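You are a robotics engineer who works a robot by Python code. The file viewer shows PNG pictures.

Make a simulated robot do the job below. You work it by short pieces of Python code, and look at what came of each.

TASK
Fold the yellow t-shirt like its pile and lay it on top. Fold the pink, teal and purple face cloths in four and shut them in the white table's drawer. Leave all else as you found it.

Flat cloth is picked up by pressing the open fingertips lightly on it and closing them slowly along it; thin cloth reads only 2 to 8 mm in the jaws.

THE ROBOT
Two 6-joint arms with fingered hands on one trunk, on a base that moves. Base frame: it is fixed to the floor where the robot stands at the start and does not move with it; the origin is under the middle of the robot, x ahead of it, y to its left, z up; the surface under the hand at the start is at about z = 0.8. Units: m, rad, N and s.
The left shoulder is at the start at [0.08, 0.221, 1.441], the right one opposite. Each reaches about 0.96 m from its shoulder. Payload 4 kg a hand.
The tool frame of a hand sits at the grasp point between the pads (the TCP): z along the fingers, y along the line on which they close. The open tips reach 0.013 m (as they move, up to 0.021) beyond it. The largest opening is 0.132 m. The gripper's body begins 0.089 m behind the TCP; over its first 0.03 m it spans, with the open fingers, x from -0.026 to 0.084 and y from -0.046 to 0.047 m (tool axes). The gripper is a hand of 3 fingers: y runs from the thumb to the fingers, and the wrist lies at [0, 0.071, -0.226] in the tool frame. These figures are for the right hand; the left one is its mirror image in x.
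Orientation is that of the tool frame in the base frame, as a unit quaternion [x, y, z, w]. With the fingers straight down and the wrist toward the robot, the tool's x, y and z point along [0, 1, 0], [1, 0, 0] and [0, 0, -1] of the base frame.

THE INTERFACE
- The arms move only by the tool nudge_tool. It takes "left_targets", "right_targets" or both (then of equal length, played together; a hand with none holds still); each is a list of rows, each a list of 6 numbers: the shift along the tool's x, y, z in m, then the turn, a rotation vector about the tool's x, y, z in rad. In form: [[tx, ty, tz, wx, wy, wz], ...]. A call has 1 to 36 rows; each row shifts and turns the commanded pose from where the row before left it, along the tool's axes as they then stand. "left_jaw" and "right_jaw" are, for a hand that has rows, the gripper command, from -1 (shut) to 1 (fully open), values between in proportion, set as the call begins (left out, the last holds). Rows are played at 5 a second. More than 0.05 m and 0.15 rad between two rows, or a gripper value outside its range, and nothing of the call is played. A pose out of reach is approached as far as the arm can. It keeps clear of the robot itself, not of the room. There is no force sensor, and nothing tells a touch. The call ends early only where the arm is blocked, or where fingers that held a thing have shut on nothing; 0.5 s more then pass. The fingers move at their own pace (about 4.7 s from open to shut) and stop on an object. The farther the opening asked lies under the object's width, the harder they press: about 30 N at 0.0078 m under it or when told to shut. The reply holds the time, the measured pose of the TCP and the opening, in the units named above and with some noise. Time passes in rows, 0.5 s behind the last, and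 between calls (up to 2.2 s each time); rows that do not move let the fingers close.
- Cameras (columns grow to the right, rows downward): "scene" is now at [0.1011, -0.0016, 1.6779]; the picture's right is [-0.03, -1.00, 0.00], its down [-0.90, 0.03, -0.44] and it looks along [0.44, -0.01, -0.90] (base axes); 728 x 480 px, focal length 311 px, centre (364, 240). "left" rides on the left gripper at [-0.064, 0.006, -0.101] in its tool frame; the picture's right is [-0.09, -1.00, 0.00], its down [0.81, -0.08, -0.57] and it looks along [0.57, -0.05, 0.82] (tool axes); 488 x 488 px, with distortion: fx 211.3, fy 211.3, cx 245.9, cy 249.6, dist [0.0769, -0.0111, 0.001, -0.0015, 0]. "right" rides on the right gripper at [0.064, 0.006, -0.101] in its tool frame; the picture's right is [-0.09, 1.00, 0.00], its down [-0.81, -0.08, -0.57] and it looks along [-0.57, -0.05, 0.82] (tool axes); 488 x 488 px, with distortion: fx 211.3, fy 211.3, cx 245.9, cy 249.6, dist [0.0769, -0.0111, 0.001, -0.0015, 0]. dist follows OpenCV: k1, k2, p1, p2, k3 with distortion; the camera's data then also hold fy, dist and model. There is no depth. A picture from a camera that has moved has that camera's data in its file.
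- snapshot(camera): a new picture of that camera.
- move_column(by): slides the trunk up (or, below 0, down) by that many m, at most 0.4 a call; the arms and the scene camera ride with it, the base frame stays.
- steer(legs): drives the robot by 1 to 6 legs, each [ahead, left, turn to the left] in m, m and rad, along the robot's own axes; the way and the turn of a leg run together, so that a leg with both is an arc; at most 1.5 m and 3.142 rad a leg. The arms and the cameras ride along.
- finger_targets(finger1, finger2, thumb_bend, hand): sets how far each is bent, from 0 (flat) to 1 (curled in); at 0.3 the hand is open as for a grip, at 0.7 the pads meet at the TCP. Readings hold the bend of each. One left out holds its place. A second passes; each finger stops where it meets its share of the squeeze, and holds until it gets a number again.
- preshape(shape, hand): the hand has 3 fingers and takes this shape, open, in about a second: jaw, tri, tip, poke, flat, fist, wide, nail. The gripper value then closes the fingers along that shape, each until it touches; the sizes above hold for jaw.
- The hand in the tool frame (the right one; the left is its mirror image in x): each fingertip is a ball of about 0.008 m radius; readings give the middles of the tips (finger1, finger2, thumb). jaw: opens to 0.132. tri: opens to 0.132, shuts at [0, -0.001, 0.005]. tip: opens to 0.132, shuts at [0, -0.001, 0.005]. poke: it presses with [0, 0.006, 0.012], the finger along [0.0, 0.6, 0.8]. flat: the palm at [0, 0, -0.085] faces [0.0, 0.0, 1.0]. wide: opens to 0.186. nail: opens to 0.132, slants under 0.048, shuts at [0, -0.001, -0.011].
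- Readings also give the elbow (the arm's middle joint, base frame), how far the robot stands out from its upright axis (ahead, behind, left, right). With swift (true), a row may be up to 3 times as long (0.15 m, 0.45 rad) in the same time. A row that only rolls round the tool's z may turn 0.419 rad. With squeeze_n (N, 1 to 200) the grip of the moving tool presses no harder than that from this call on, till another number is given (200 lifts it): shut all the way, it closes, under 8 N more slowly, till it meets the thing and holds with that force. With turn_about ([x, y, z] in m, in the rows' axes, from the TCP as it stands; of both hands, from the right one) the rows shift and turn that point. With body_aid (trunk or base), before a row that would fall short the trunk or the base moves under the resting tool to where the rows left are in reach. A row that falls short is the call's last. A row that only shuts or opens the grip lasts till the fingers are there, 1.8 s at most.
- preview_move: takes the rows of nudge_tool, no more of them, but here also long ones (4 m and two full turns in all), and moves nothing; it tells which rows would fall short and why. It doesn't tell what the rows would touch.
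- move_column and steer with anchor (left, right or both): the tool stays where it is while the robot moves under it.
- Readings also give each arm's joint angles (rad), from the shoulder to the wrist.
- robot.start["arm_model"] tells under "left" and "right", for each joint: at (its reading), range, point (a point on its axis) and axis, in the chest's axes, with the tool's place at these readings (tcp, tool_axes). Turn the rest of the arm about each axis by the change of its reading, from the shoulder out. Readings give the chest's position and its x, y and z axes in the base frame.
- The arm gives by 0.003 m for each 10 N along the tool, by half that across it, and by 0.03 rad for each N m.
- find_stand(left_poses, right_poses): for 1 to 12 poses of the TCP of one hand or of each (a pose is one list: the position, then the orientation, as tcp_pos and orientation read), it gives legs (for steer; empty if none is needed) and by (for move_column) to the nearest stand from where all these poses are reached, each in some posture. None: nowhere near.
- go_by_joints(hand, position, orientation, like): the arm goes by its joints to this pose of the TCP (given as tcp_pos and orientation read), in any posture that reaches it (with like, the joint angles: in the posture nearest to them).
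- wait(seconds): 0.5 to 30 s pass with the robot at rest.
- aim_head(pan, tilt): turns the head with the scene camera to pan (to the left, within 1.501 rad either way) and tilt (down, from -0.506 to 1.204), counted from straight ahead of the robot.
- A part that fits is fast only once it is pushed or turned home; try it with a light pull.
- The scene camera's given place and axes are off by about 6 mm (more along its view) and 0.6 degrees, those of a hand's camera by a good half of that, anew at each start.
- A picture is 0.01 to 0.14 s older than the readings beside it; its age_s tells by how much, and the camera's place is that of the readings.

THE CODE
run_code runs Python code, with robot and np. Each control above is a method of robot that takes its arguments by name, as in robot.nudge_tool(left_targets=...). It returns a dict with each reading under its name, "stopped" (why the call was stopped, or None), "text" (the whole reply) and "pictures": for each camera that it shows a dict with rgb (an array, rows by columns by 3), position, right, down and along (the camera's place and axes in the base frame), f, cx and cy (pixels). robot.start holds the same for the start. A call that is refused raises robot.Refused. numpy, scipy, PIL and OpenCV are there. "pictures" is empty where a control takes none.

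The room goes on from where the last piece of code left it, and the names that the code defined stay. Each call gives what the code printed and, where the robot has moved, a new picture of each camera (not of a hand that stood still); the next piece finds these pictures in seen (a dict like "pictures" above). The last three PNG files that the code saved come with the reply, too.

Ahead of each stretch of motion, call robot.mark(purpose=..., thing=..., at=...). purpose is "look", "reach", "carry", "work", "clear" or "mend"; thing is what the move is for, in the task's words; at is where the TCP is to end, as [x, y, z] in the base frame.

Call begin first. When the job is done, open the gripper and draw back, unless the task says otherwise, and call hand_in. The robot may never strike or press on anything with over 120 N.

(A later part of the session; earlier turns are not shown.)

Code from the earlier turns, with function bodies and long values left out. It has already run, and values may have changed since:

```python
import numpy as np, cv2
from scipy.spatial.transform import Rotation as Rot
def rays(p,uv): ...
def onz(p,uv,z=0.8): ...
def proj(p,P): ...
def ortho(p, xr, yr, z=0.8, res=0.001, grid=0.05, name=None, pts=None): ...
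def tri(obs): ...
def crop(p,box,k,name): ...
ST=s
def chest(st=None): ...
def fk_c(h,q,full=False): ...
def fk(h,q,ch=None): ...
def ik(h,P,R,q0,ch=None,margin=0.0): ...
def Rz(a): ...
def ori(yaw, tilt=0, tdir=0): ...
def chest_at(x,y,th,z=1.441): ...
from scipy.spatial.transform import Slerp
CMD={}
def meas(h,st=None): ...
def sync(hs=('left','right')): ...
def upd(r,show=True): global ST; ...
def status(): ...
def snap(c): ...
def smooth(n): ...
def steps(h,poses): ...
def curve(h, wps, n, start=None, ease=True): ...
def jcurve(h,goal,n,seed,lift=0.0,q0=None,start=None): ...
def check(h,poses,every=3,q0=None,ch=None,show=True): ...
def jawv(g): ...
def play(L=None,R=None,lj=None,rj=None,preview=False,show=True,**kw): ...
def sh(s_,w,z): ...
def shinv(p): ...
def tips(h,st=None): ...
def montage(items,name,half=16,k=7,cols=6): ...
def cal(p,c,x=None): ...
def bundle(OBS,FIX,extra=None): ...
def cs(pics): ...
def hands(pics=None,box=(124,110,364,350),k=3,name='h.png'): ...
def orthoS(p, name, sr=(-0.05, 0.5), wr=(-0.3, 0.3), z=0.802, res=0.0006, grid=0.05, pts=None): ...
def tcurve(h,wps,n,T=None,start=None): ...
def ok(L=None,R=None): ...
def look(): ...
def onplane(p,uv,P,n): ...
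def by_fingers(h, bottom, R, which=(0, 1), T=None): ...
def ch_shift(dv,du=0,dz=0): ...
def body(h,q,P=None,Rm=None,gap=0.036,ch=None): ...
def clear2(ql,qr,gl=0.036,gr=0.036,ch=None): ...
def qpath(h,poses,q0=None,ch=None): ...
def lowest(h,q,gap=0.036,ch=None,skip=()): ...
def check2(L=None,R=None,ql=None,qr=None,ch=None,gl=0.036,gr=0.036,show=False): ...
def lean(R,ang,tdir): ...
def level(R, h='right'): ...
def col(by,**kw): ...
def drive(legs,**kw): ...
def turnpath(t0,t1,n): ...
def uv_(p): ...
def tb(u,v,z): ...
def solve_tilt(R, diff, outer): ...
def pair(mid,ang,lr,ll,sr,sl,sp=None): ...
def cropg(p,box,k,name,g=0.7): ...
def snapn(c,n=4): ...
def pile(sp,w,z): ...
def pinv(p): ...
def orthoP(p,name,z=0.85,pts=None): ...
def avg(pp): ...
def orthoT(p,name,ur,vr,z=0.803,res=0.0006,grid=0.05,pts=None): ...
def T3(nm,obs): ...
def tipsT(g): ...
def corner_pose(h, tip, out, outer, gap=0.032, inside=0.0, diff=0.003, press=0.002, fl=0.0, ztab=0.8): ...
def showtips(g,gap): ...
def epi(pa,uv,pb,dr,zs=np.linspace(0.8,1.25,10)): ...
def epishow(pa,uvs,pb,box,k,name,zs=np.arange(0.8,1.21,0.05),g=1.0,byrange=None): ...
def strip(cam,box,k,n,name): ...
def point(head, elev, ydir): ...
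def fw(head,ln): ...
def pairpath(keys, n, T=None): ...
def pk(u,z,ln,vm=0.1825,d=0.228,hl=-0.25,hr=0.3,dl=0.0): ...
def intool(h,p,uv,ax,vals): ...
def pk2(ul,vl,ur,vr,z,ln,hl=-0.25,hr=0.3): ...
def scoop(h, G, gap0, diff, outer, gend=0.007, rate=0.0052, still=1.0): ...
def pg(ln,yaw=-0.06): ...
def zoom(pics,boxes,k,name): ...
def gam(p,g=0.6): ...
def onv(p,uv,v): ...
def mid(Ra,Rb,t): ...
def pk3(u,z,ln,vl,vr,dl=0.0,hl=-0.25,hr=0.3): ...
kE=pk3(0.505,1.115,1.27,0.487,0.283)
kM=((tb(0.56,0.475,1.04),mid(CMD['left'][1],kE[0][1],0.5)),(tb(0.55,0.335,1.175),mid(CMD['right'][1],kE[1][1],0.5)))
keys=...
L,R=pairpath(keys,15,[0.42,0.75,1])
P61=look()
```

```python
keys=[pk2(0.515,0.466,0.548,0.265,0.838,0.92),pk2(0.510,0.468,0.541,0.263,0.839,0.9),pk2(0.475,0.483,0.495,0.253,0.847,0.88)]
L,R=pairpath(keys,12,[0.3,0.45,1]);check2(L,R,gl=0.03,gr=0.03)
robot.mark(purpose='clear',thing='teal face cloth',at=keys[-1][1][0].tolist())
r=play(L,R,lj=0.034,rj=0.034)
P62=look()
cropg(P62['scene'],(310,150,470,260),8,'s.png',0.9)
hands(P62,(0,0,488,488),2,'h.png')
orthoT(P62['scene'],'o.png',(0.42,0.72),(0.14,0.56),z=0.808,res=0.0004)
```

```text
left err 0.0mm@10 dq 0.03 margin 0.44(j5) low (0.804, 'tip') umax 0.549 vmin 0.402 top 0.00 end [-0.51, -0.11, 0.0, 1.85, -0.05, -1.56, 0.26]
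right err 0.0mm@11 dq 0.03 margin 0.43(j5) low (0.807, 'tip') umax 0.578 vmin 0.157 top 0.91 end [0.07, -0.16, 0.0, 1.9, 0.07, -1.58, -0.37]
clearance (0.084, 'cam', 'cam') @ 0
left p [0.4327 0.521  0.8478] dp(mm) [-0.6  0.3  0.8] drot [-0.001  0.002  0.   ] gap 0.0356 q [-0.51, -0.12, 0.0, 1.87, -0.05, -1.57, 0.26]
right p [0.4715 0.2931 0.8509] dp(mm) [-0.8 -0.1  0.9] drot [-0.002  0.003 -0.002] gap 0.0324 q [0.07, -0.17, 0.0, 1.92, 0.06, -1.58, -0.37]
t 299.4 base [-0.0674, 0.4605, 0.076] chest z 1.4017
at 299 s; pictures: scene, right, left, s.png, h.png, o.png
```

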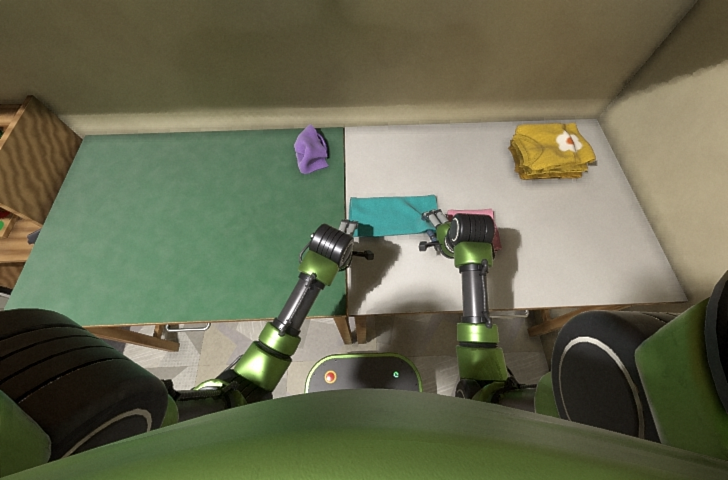

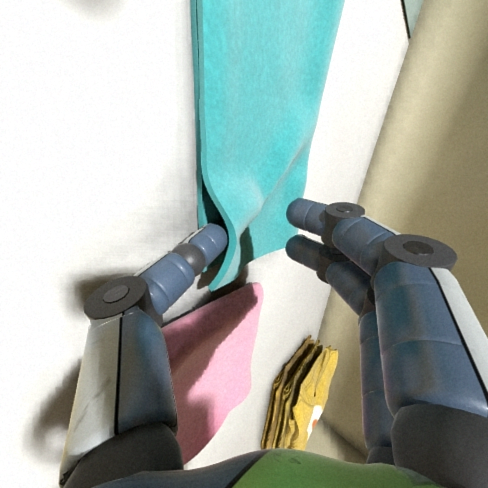

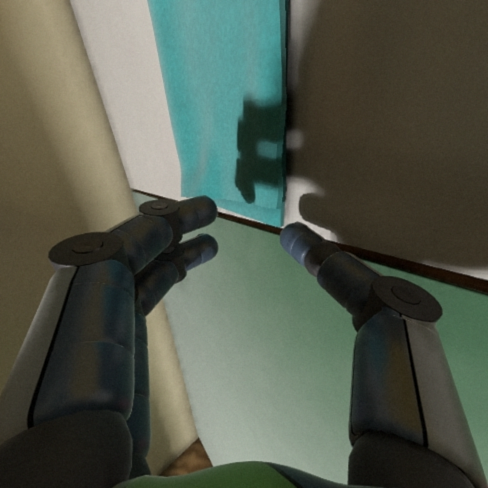

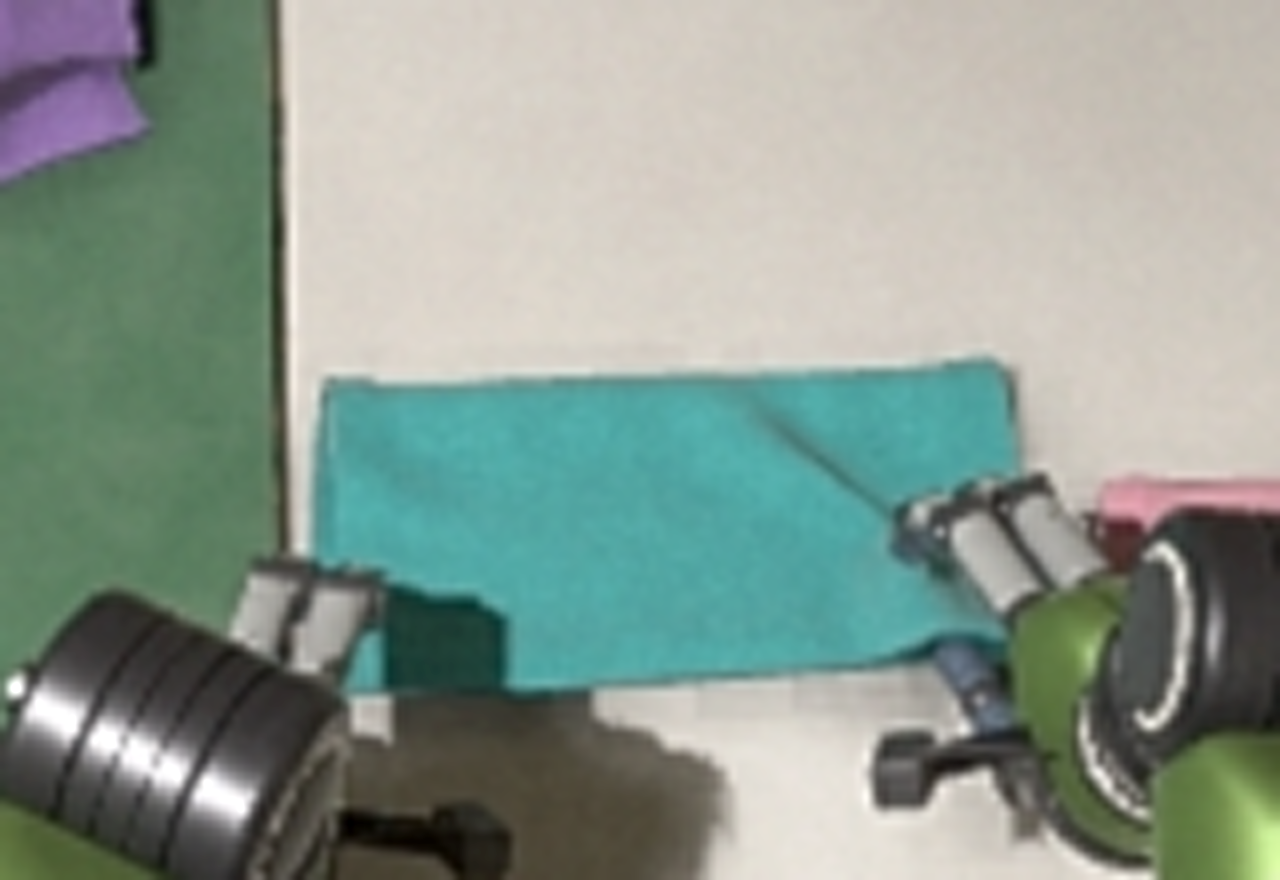

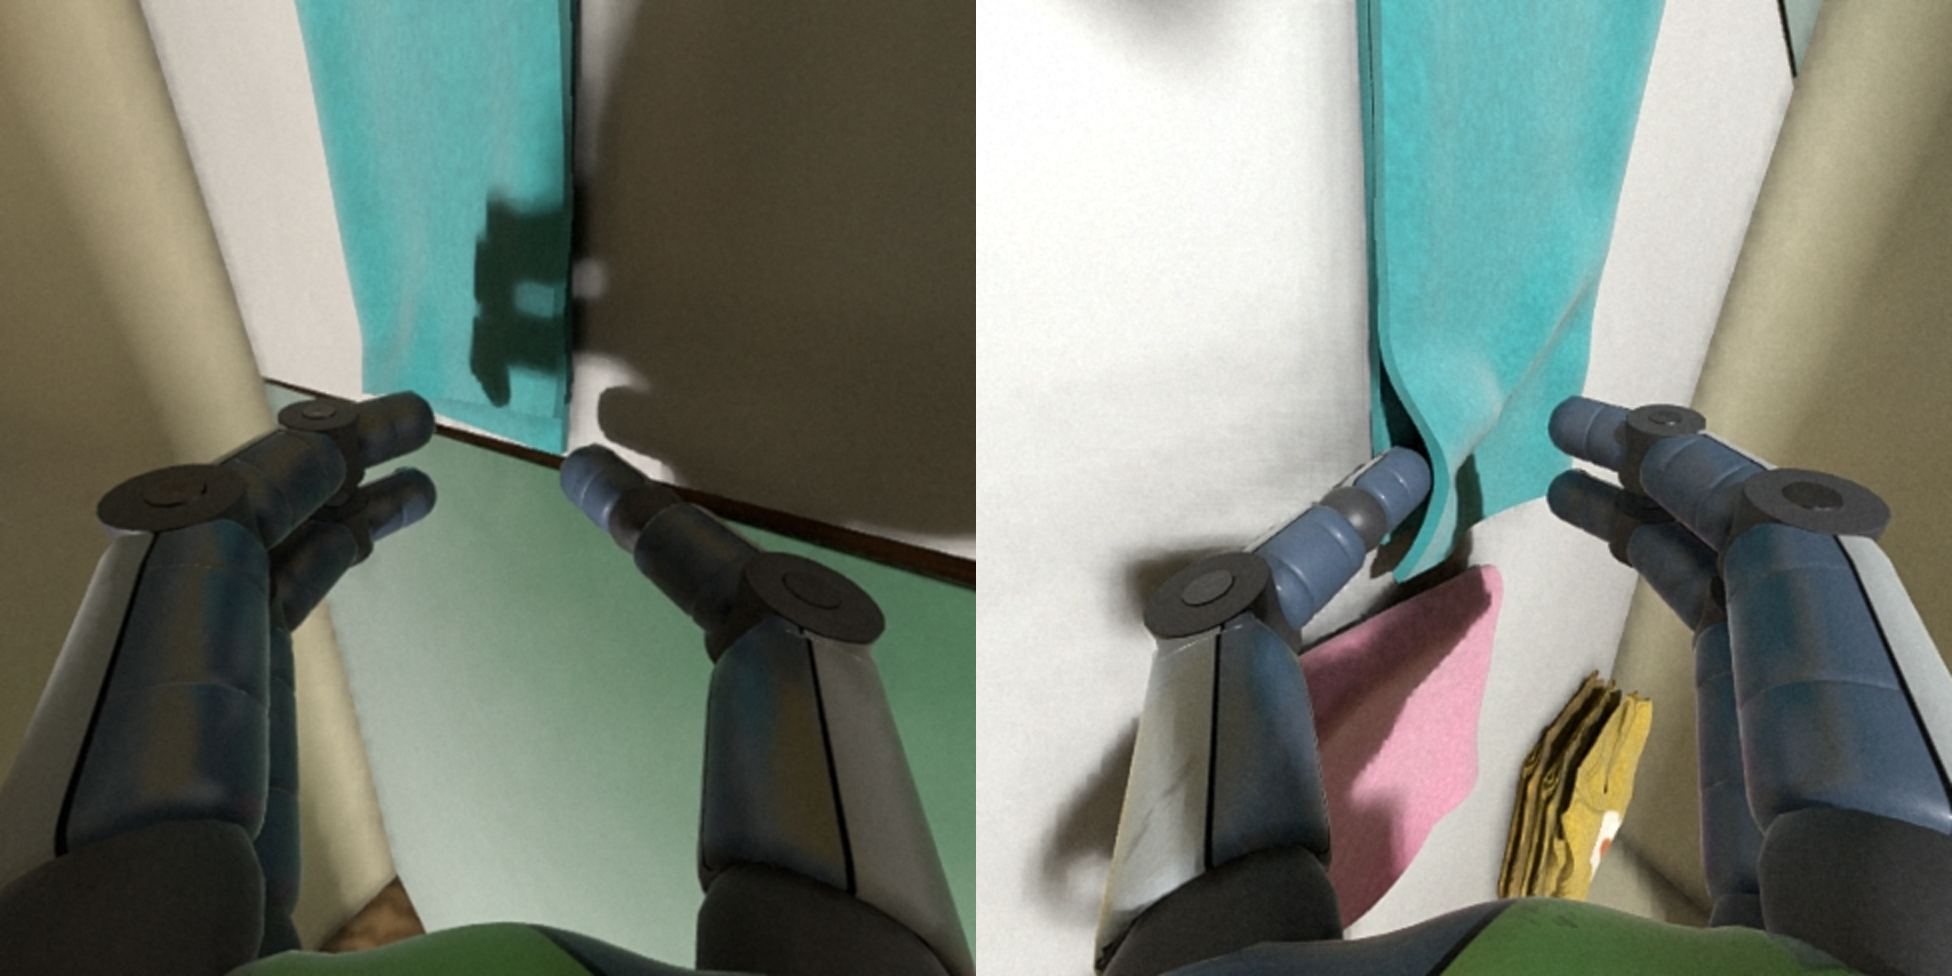

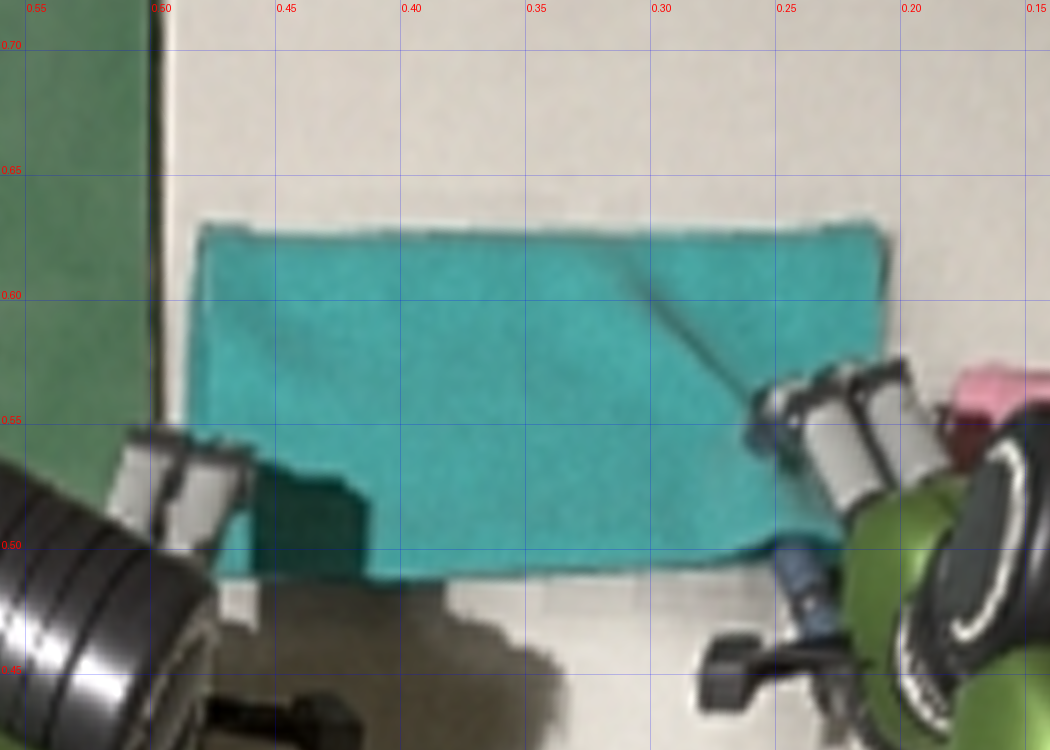

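```python
sync()
G=corner_pose('right',(0.558,0.4865),np.pi/2+0.0,'thumb',gap=0.034,inside=-0.008,diff=0.007,press=0.001);showtips(G,0.034)
qG,e=ik('right',G[0],G[1],[-0.4,0.6,0,0.8,0.5,-1.1,1.9]);print(np.round(qG,2),e)
k0=(tb(0.47,0.258,0.856),fw(0.25,0.86));q0_,_=ik('right',k0[0],k0[1],ST['right_joint angles'])
pre=(G[0]+[0,0,0.035],G[1])
R=curve('right',[k0],3,ease=False)+jcurve('right',pre,19,qG,lift=0.03,q0=q0_,start=k0)
R=R[:-1]+curve('right',[pre,G],6,start=R[-2])
W=(tb(0.47,0.72,0.975),point(-0.55,-0.1,[1,0.5,0.5]))
L=jcurve('left',W,16,[0.4,-0.1,0,1.8,1.0,-1.7,-0.3],lift=0.02)
check2(L,R,gl=0.034,gr=0.034)
print([uv_(p).tolist() for p,_ in R[::3]])
if ok(L,R):
    robot.mark(purpose='reach',thing='teal face cloth',at=G[0].tolist())
    r=play(L,R,lj=0.03,rj=0.034)
    P63=look()
    Z=zoom([P63['scene'],gam(P63['right'],0.8)],[(320,160,460,260),(110,80,380,350)],[7,3],'h.png')
    print([uv_(t) for t in tips('right')])
```

```text
[[0.57, 0.444, 0.806], [0.546, 0.444, 0.806], [0.558, 0.494, 0.799]]
[-0.37  0.46  0.    1.12  0.52 -1.39  1.89] 2.306623232474488e-08
left err 0.0mm@13 dq 0.10 margin 0.11(j5) low (0.817, 'tip') umax 0.513 vmin 0.423 top 0.00 end [0.68, -0.14, 0.0, 1.84, 1.18, -1.9, -0.35]
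right err 0.0mm@22 dq 0.14 margin 0.36(j5) low (0.798, 'tip') umax 0.643 vmin 0.161 top 1.14 end [-0.37, 0.46, 0.0, 1.12, 0.52, -1.39, 1.89]
clearance (0.109, 'cam', 'cam') @ 0
[[0.486, 0.255, 0.853], [0.473, 0.259, 0.857], [0.513, 0.27, 0.864], [0.552, 0.292, 0.868], [0.574, 0.326, 0.865], [0.579, 0.373, 0.856], [0.568, 0.434, 0.849], [0.558, 0.468, 0.85], [0.558, 0.469, 0.833]]
every row is in reach
left fingertips at the last pose, as now bent (base frame): [[0.423, 0.768, 0.998], [0.426, 0.779, 0.977], [0.401, 0.736, 0.962]]
right fingertips at the last pose, as now bent (base frame): [[0.532, 0.49, 0.813], [0.508, 0.488, 0.813], [0.515, 0.539, 0.807]]
left p [0.4086 0.757  0.9753] dp(mm) [-0.1  0.5  0.3] drot [ 0.002  0.002 -0.002] gap 0.0295 q [0.69, -0.14, 0.0, 1.85, 1.18, -1.91, -0.35]
right p [0.5174 0.5154 0.8166] dp(mm) [0.2 1.3 1.7] drot [ 0.002 -0.001  0.003] gap 0.0328 q [-0.38, 0.44, 0.0, 1.16, 0.52, -1.4, 1.9]
t 305.3 base [-0.0674, 0.4605, 0.076] chest z 1.4018
[array([0.57 , 0.444, 0.814]), array([0.547, 0.445, 0.815]), array([0.559, 0.495, 0.809])]
at 305 s; pictures: scene, right, left, h.png
```

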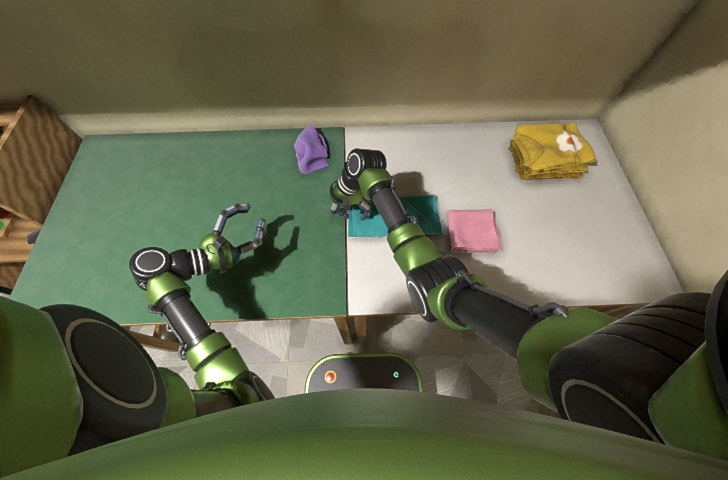

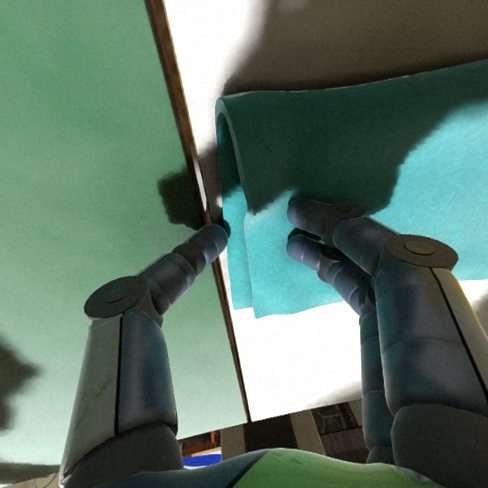

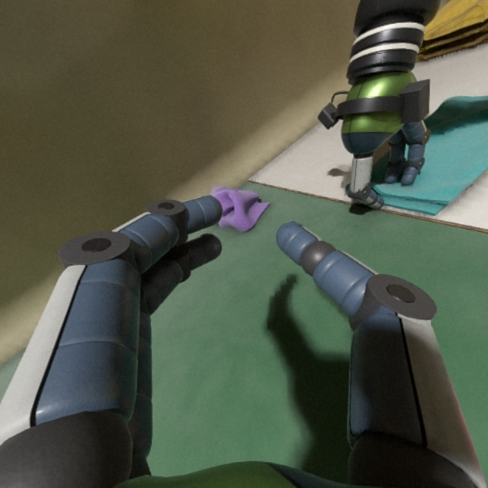

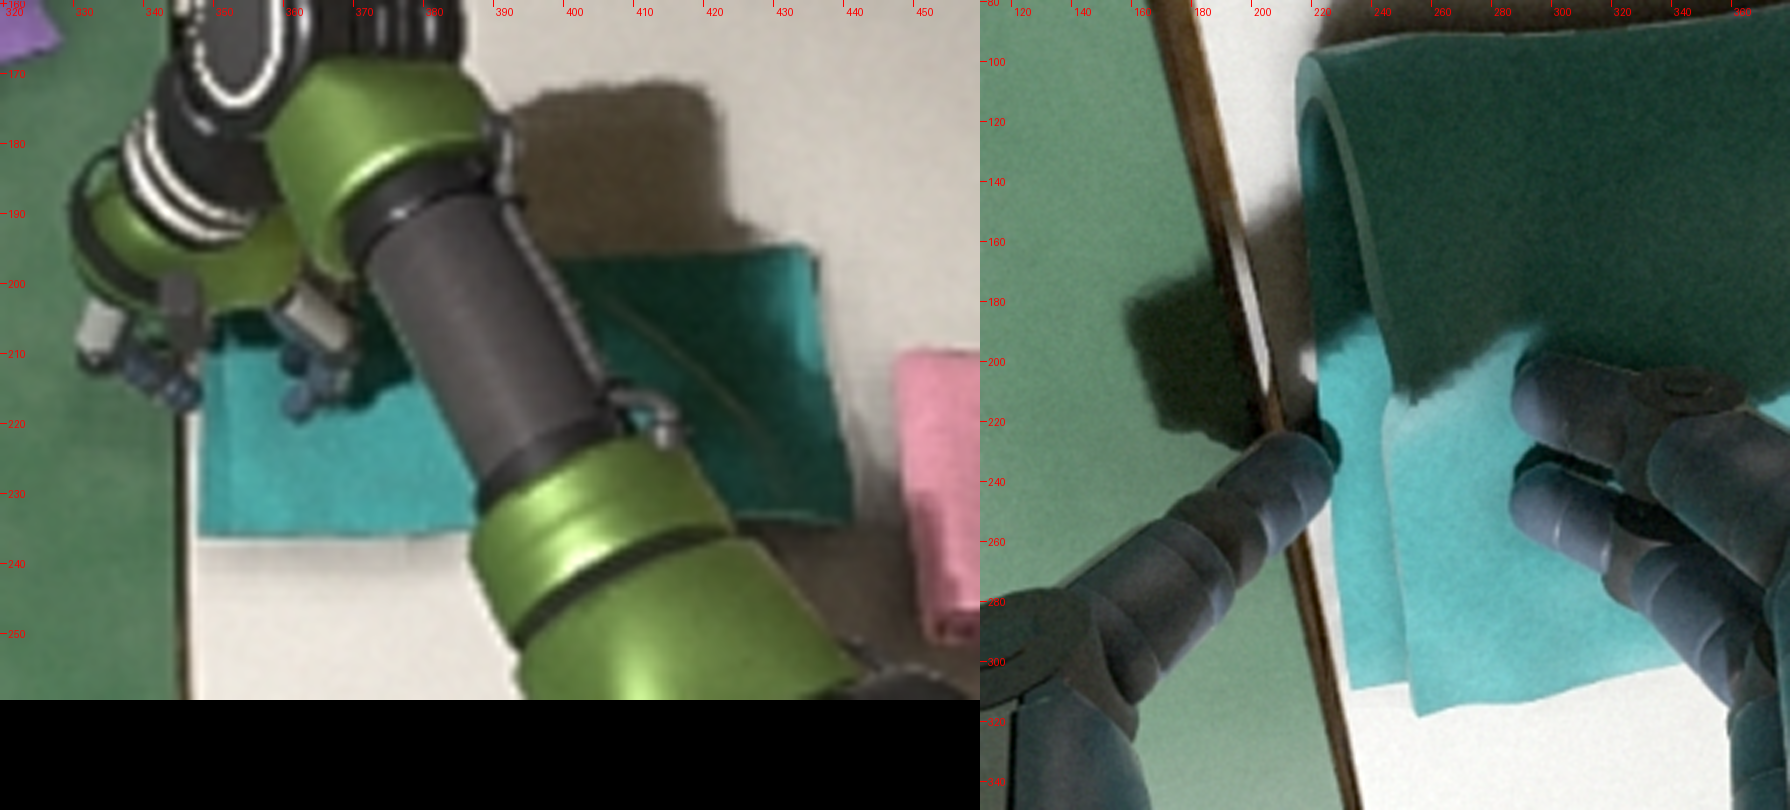

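```python
G2=(G[0]-[0,0,0.0012],G[1])
R=scoop('right',G2,0.034,0.007,'thumb',still=0.7);R=R+[R[-1]]*2
robot.mark(purpose='reach',thing='teal face cloth',at=R[-1][0].tolist())
r=play(None,R,rj=0)
P64=look();print(ST['right_fingertips'])
Z=zoom([gam(P64['left'],0.8),gam(P64['right'],0.7)],[(330,130,470,240),(130,100,350,340)],[7,4],'h.png')
```

```text
left p [0.4086 0.7596 0.9747] dp(mm) [-0.1  3.1 -0.3] drot [-0.001  0.003 -0.002] gap 0.0295 q [0.68, -0.14, 0.0, 1.86, 1.18, -1.91, -0.35]
right p [0.5177 0.5161 0.8186] dp(mm) [-0.2 11.1  4.9] drot [ 0.021 -0.001  0.002] gap 0.0162 q [-0.44, 0.49, 0.0, 1.09, 0.35, -1.43, 1.97]
t 307.4 base [-0.0674, 0.4607, 0.076] chest z 1.4016
[[0.012, -0.0088, -0.0013], [-0.0115, -0.0078, -0.0005], [-0.0002, -0.0277, 0.0025]]
at 307 s; pictures: scene, right, h.png
```

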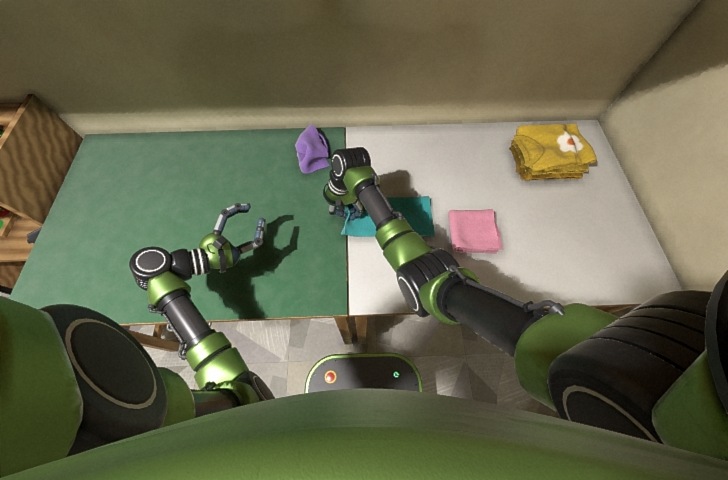

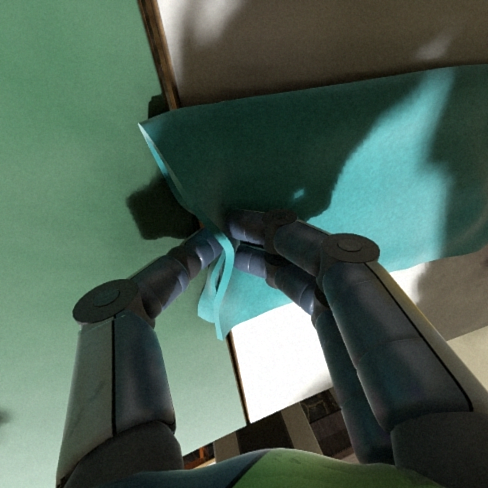

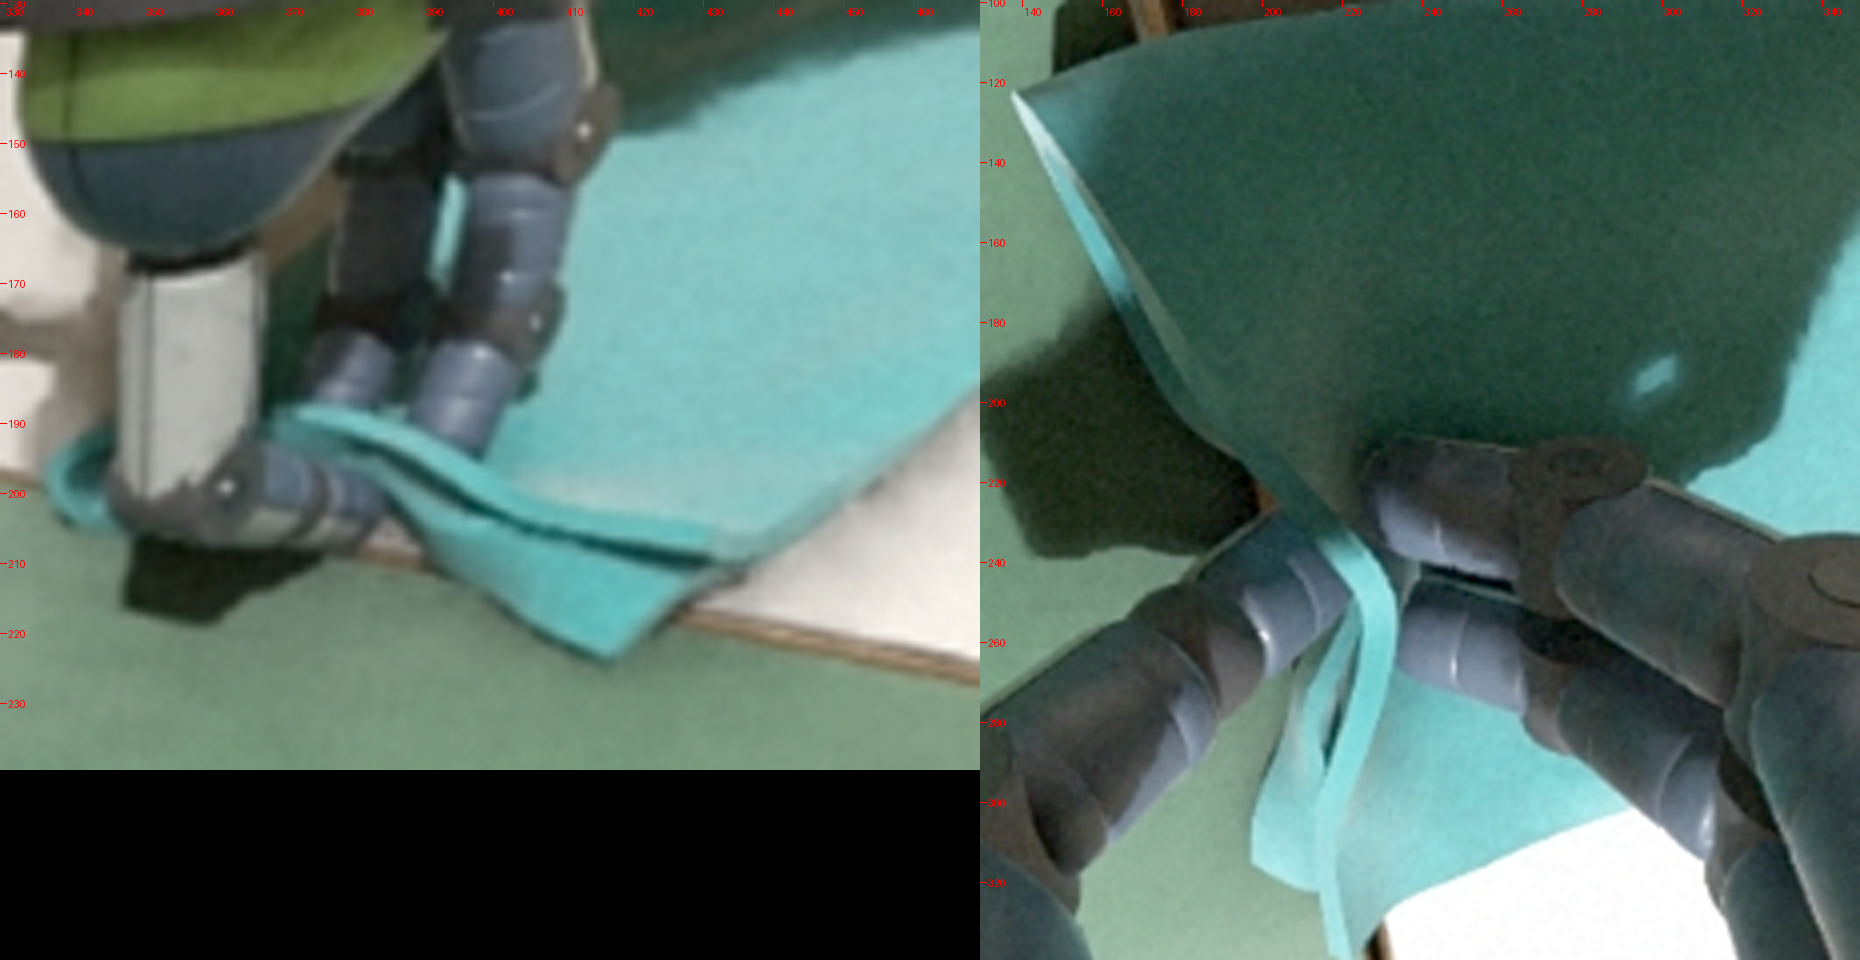

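```python
p,Rm=meas('right')
R=[(p+tb(0,0.001,0.001),Rm),(p+tb(0,0.002,0.010),Rm),(p+tb(0,0.0,0.022),Rm),(p+tb(0,-0.006,0.035),Rm)]
robot.mark(purpose='work',thing='teal face cloth',at=R[-1][0].tolist())
r=play(None,R)
P65=look();print(ST['right_fingertips'],[uv_(t) for t in tips('right')])
Z=zoom([gam(P65['left'],0.8),gam(P65['right'],0.7)],[(330,115,470,240),(130,100,350,340)],[7,4],'h.png')
orthoT(P65['scene'],'o.png',(0.42,0.72),(0.14,0.56),z=0.808,res=0.0005)
```

```text
left p [0.4091 0.7571 0.9753] dp(mm) [0.4 0.6 0.3] drot [ 0.002  0.002 -0.002] gap 0.0295 q [0.69, -0.14, 0.0, 1.85, 1.18, -1.91, -0.35]
right p [0.5186 0.5107 0.8542] dp(mm) [0.4 0.6 0.6] drot [ 0.002  0.002 -0.002] gap 0.0122 q [-0.43, 0.48, 0.0, 1.21, 0.35, -1.53, 2.01]
t 308.8 base [-0.0674, 0.4605, 0.076] chest z 1.4017
[[0.0121, -0.0074, 0.0005], [-0.0123, -0.0052, 0.0016], [0.0006, -0.0245, 0.0021]] [array([0.571, 0.473, 0.851]), array([0.547, 0.47 , 0.851]), array([0.56 , 0.489, 0.845])]
at 309 s; pictures: scene, right, h.png, o.png
```

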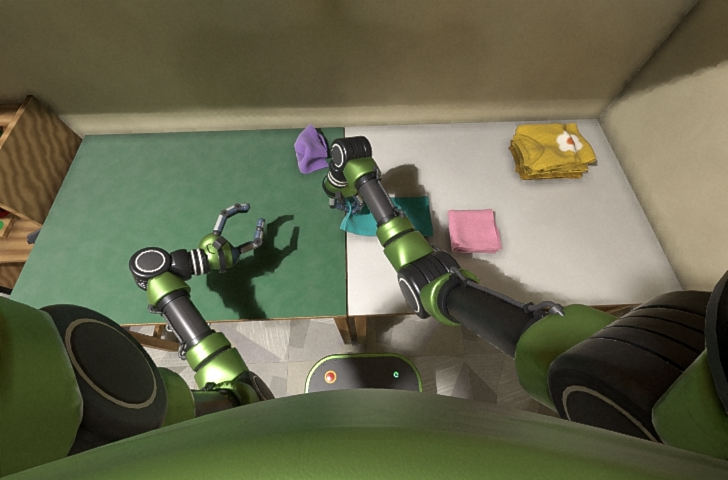

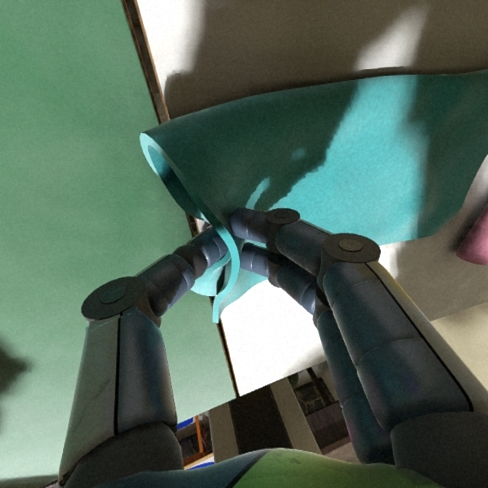

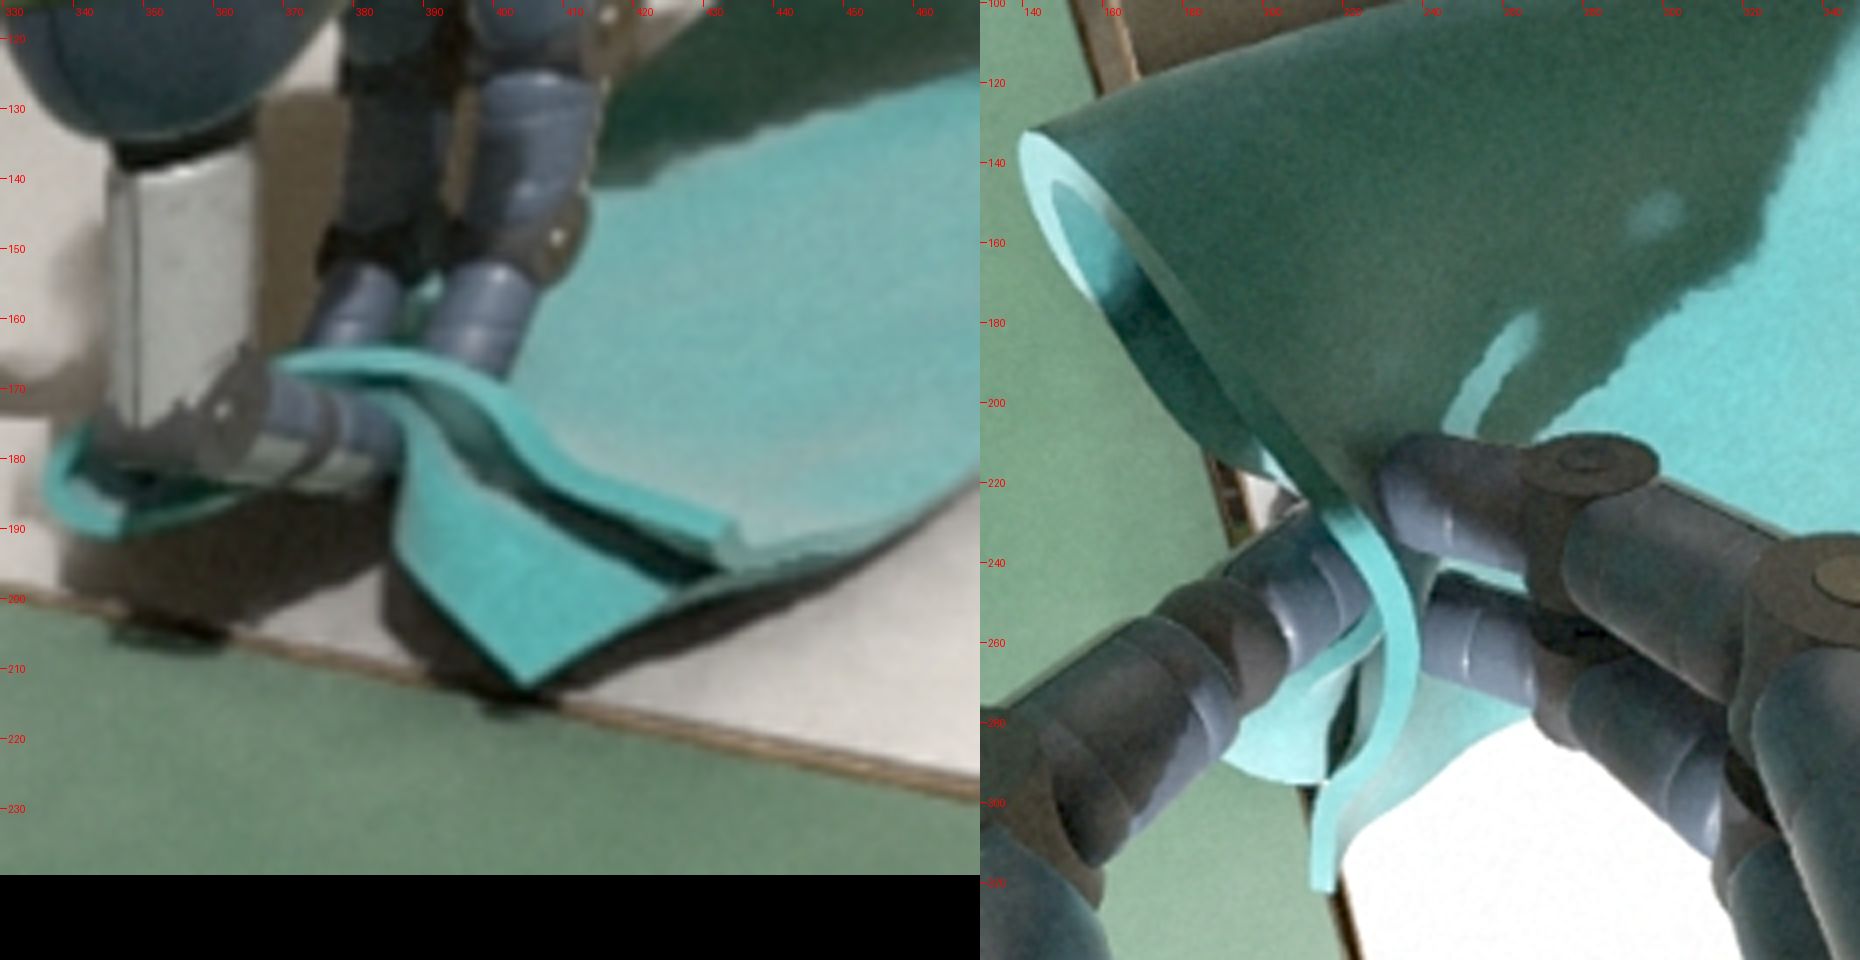

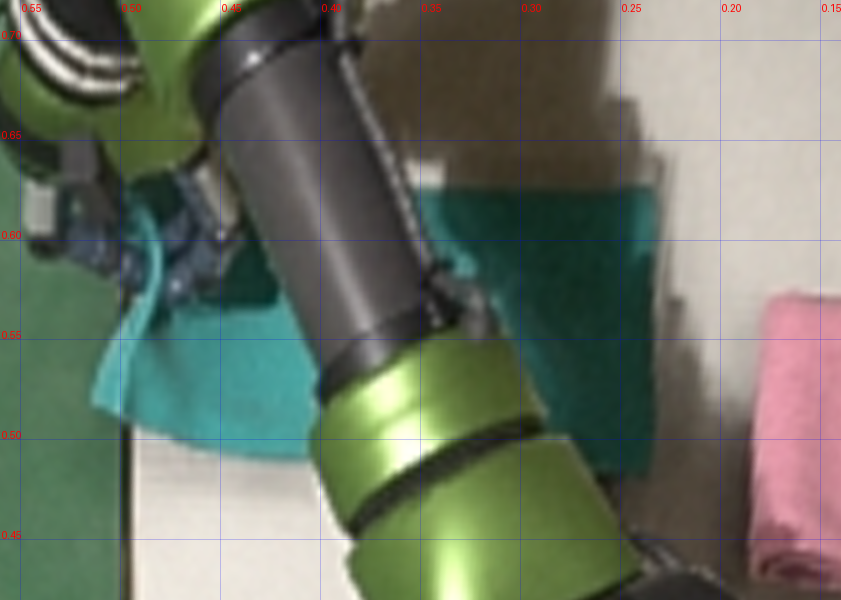

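```python
off=np.array([0,-0.015,0.0])
def at(u,v,z,ln,yaw=0.0): Rk=pg(ln,yaw);return (tb(u,v,z)-Rk@off,Rk)
keys=[at(0.559,0.437,0.888,-0.1),at(0.558,0.382,0.905,0.25),at(0.557,0.327,0.89,0.55),at(0.556,0.288,0.862,0.72),at(0.556,0.266,0.847,0.85)]
R=curve('right',keys,19);check2(None,R,gr=0.008)
if ok(None,R):
    robot.mark(purpose='work',thing='teal face cloth',at=keys[-1][0].tolist())
    r=play(None,R)
    P66=look();print([uv_(t) for t in tips('right')])
    hands({'right':P66['right']},(0,0,488,488),2,'h.png')
    orthoT(P66['scene'],'o.png',(0.44,0.68),(0.14,0.44),z=0.812,res=0.0004)
```

```text
right err 0.0mm@0 dq 0.19 margin 0.12(j5) low (0.815, 'tip') umax 0.644 vmin -0.018 top 1.18 end [0.37, 0.67, 0.0, 0.38, 1.36, -1.89, 1.02]
clearance (0.176, 'tip', 'palm') @ 0
every row is in reach
right fingertips at the last pose, as now bent (base frame): [[0.545, 0.307, 0.841], [0.521, 0.305, 0.84], [0.532, 0.319, 0.853]]
left p [0.4091 0.7562 0.9755] dp(mm) [ 0.4 -0.3  0.5] drot [ 0.002  0.003 -0.001] gap 0.0295 q [0.69, -0.14, 0.0, 1.85, 1.18, -1.91, -0.35]
right p [0.5334 0.3016 0.8359] dp(mm) [0.5 0.3 0.2] drot [-0.002 -0.001 -0.004] gap 0.0126 q [0.37, 0.61, 0.0, 0.51, 1.38, -1.9, 1.08]
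t 313.1 base [-0.0674, 0.4605, 0.076] chest z 1.4017
[array([0.568, 0.262, 0.844]), array([0.545, 0.262, 0.842]), array([0.557, 0.274, 0.853])]
at 313 s; pictures: scene, right, h.png, o.png
```

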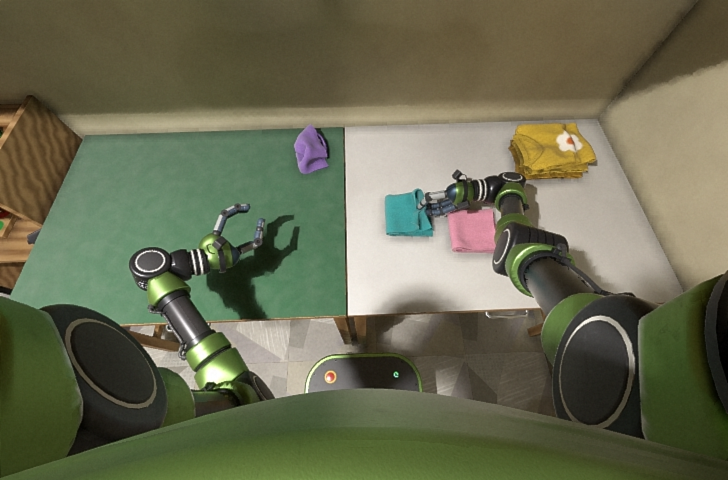

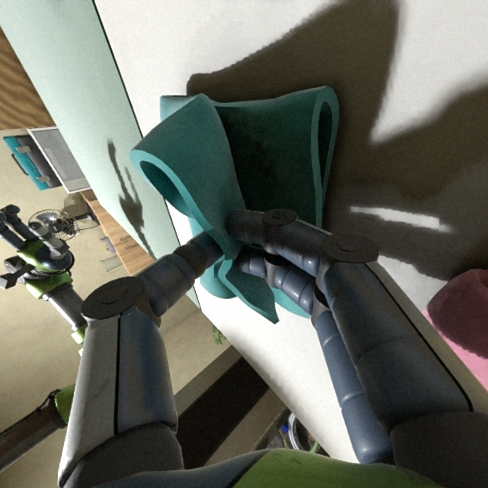

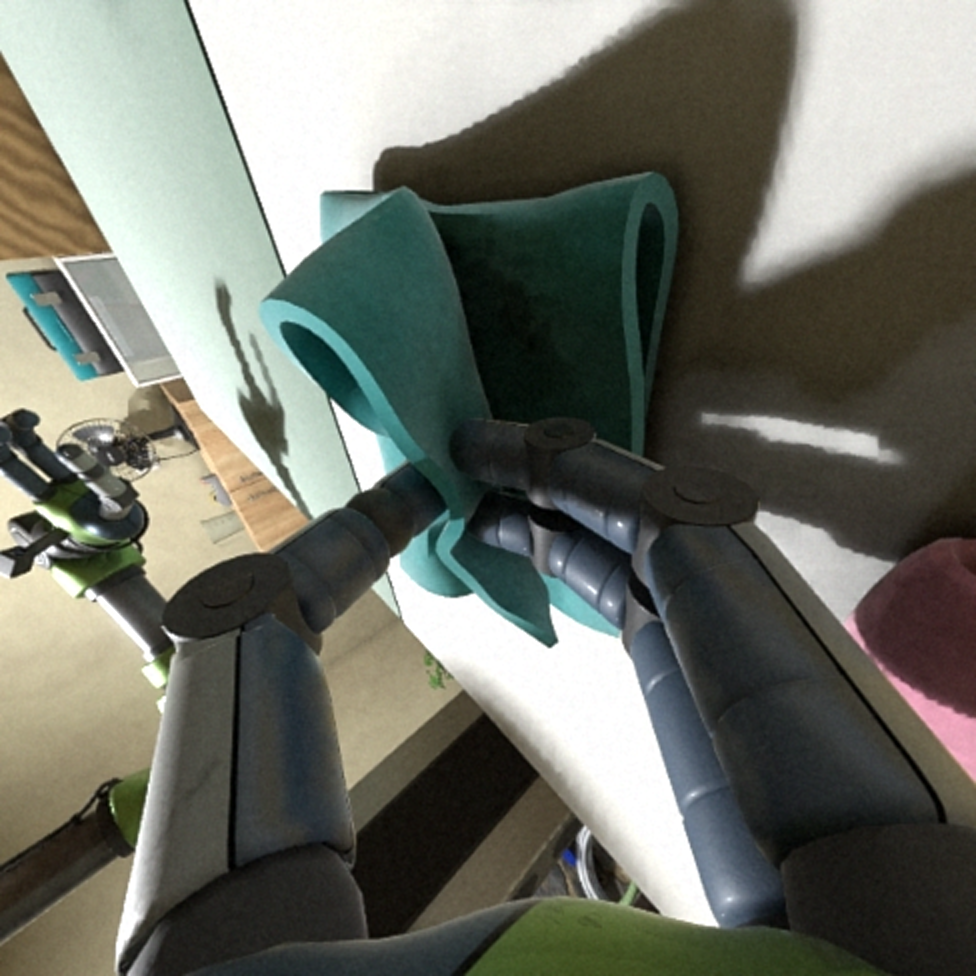

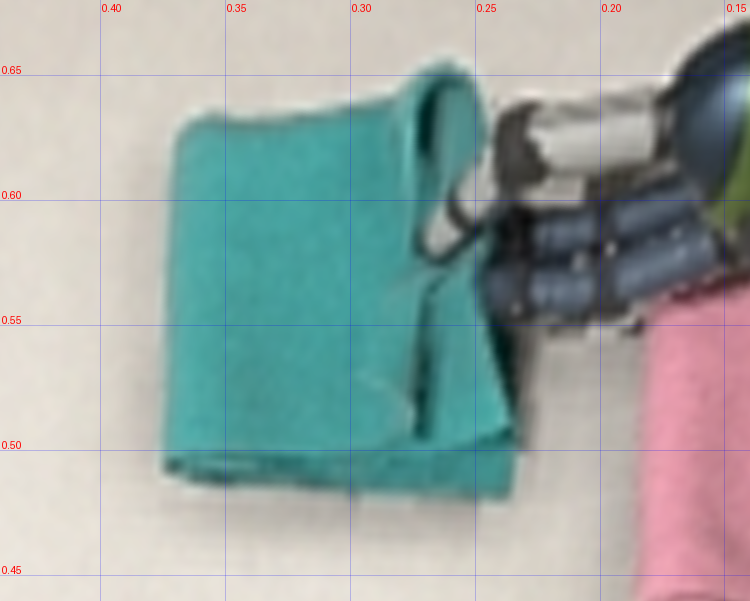

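```python
R=tcurve('right',[(tb(0.555,0.255,0.843),pg(0.83,0)),(tb(0.555,0.235,0.847),pg(0.8,0)),(tb(0.555,0.213,0.858),pg(0.72,0)),(tb(0.555,0.205,0.885),pg(0.6,0))],12,T=[0.2,0.48,0.75,1])
check2(None,R,gr=0.028)
robot.mark(purpose='clear',thing='teal face cloth',at=R[-1][0].tolist())
r=play(None,R,rj=0.028)
P67=look()
hands({'right':P67['right']},(0,0,488,488),2,'h.png')
orthoT(P67['scene'],'o.png',(0.44,0.68),(0.14,0.44),z=0.812,res=0.0004)
orthoT(P67['scene'],'s.png',(0.68,0.96),(0.48,0.74),z=0.806,res=0.0003)
```

```text
right err 0.0mm@8 dq 0.11 margin 0.06(j5) low (0.809, 'tip') umax 0.641 vmin -0.046 top 1.09 end [0.41, 0.49, 0.0, 1.02, 1.25, -1.95, 1.39]
clearance (0.302, 'upper', 'upper') @ 0
left p [0.4092 0.7561 0.9754] dp(mm) [ 0.5 -0.4  0.4] drot [ 0.002  0.003 -0.001] gap 0.0295 q [0.69, -0.14, 0.0, 1.85, 1.18, -1.91, -0.35]
right p [0.5364 0.2501 0.8855] dp(mm) [ 0.3 -0.2  0.5] drot [-0.    -0.001  0.001] gap 0.0277 q [0.41, 0.48, 0.0, 1.05, 1.26, -1.96, 1.4]
t 315.9 base [-0.0674, 0.4605, 0.076] chest z 1.4017
at 316 s; pictures: scene, right, h.png, o.png, s.png
```

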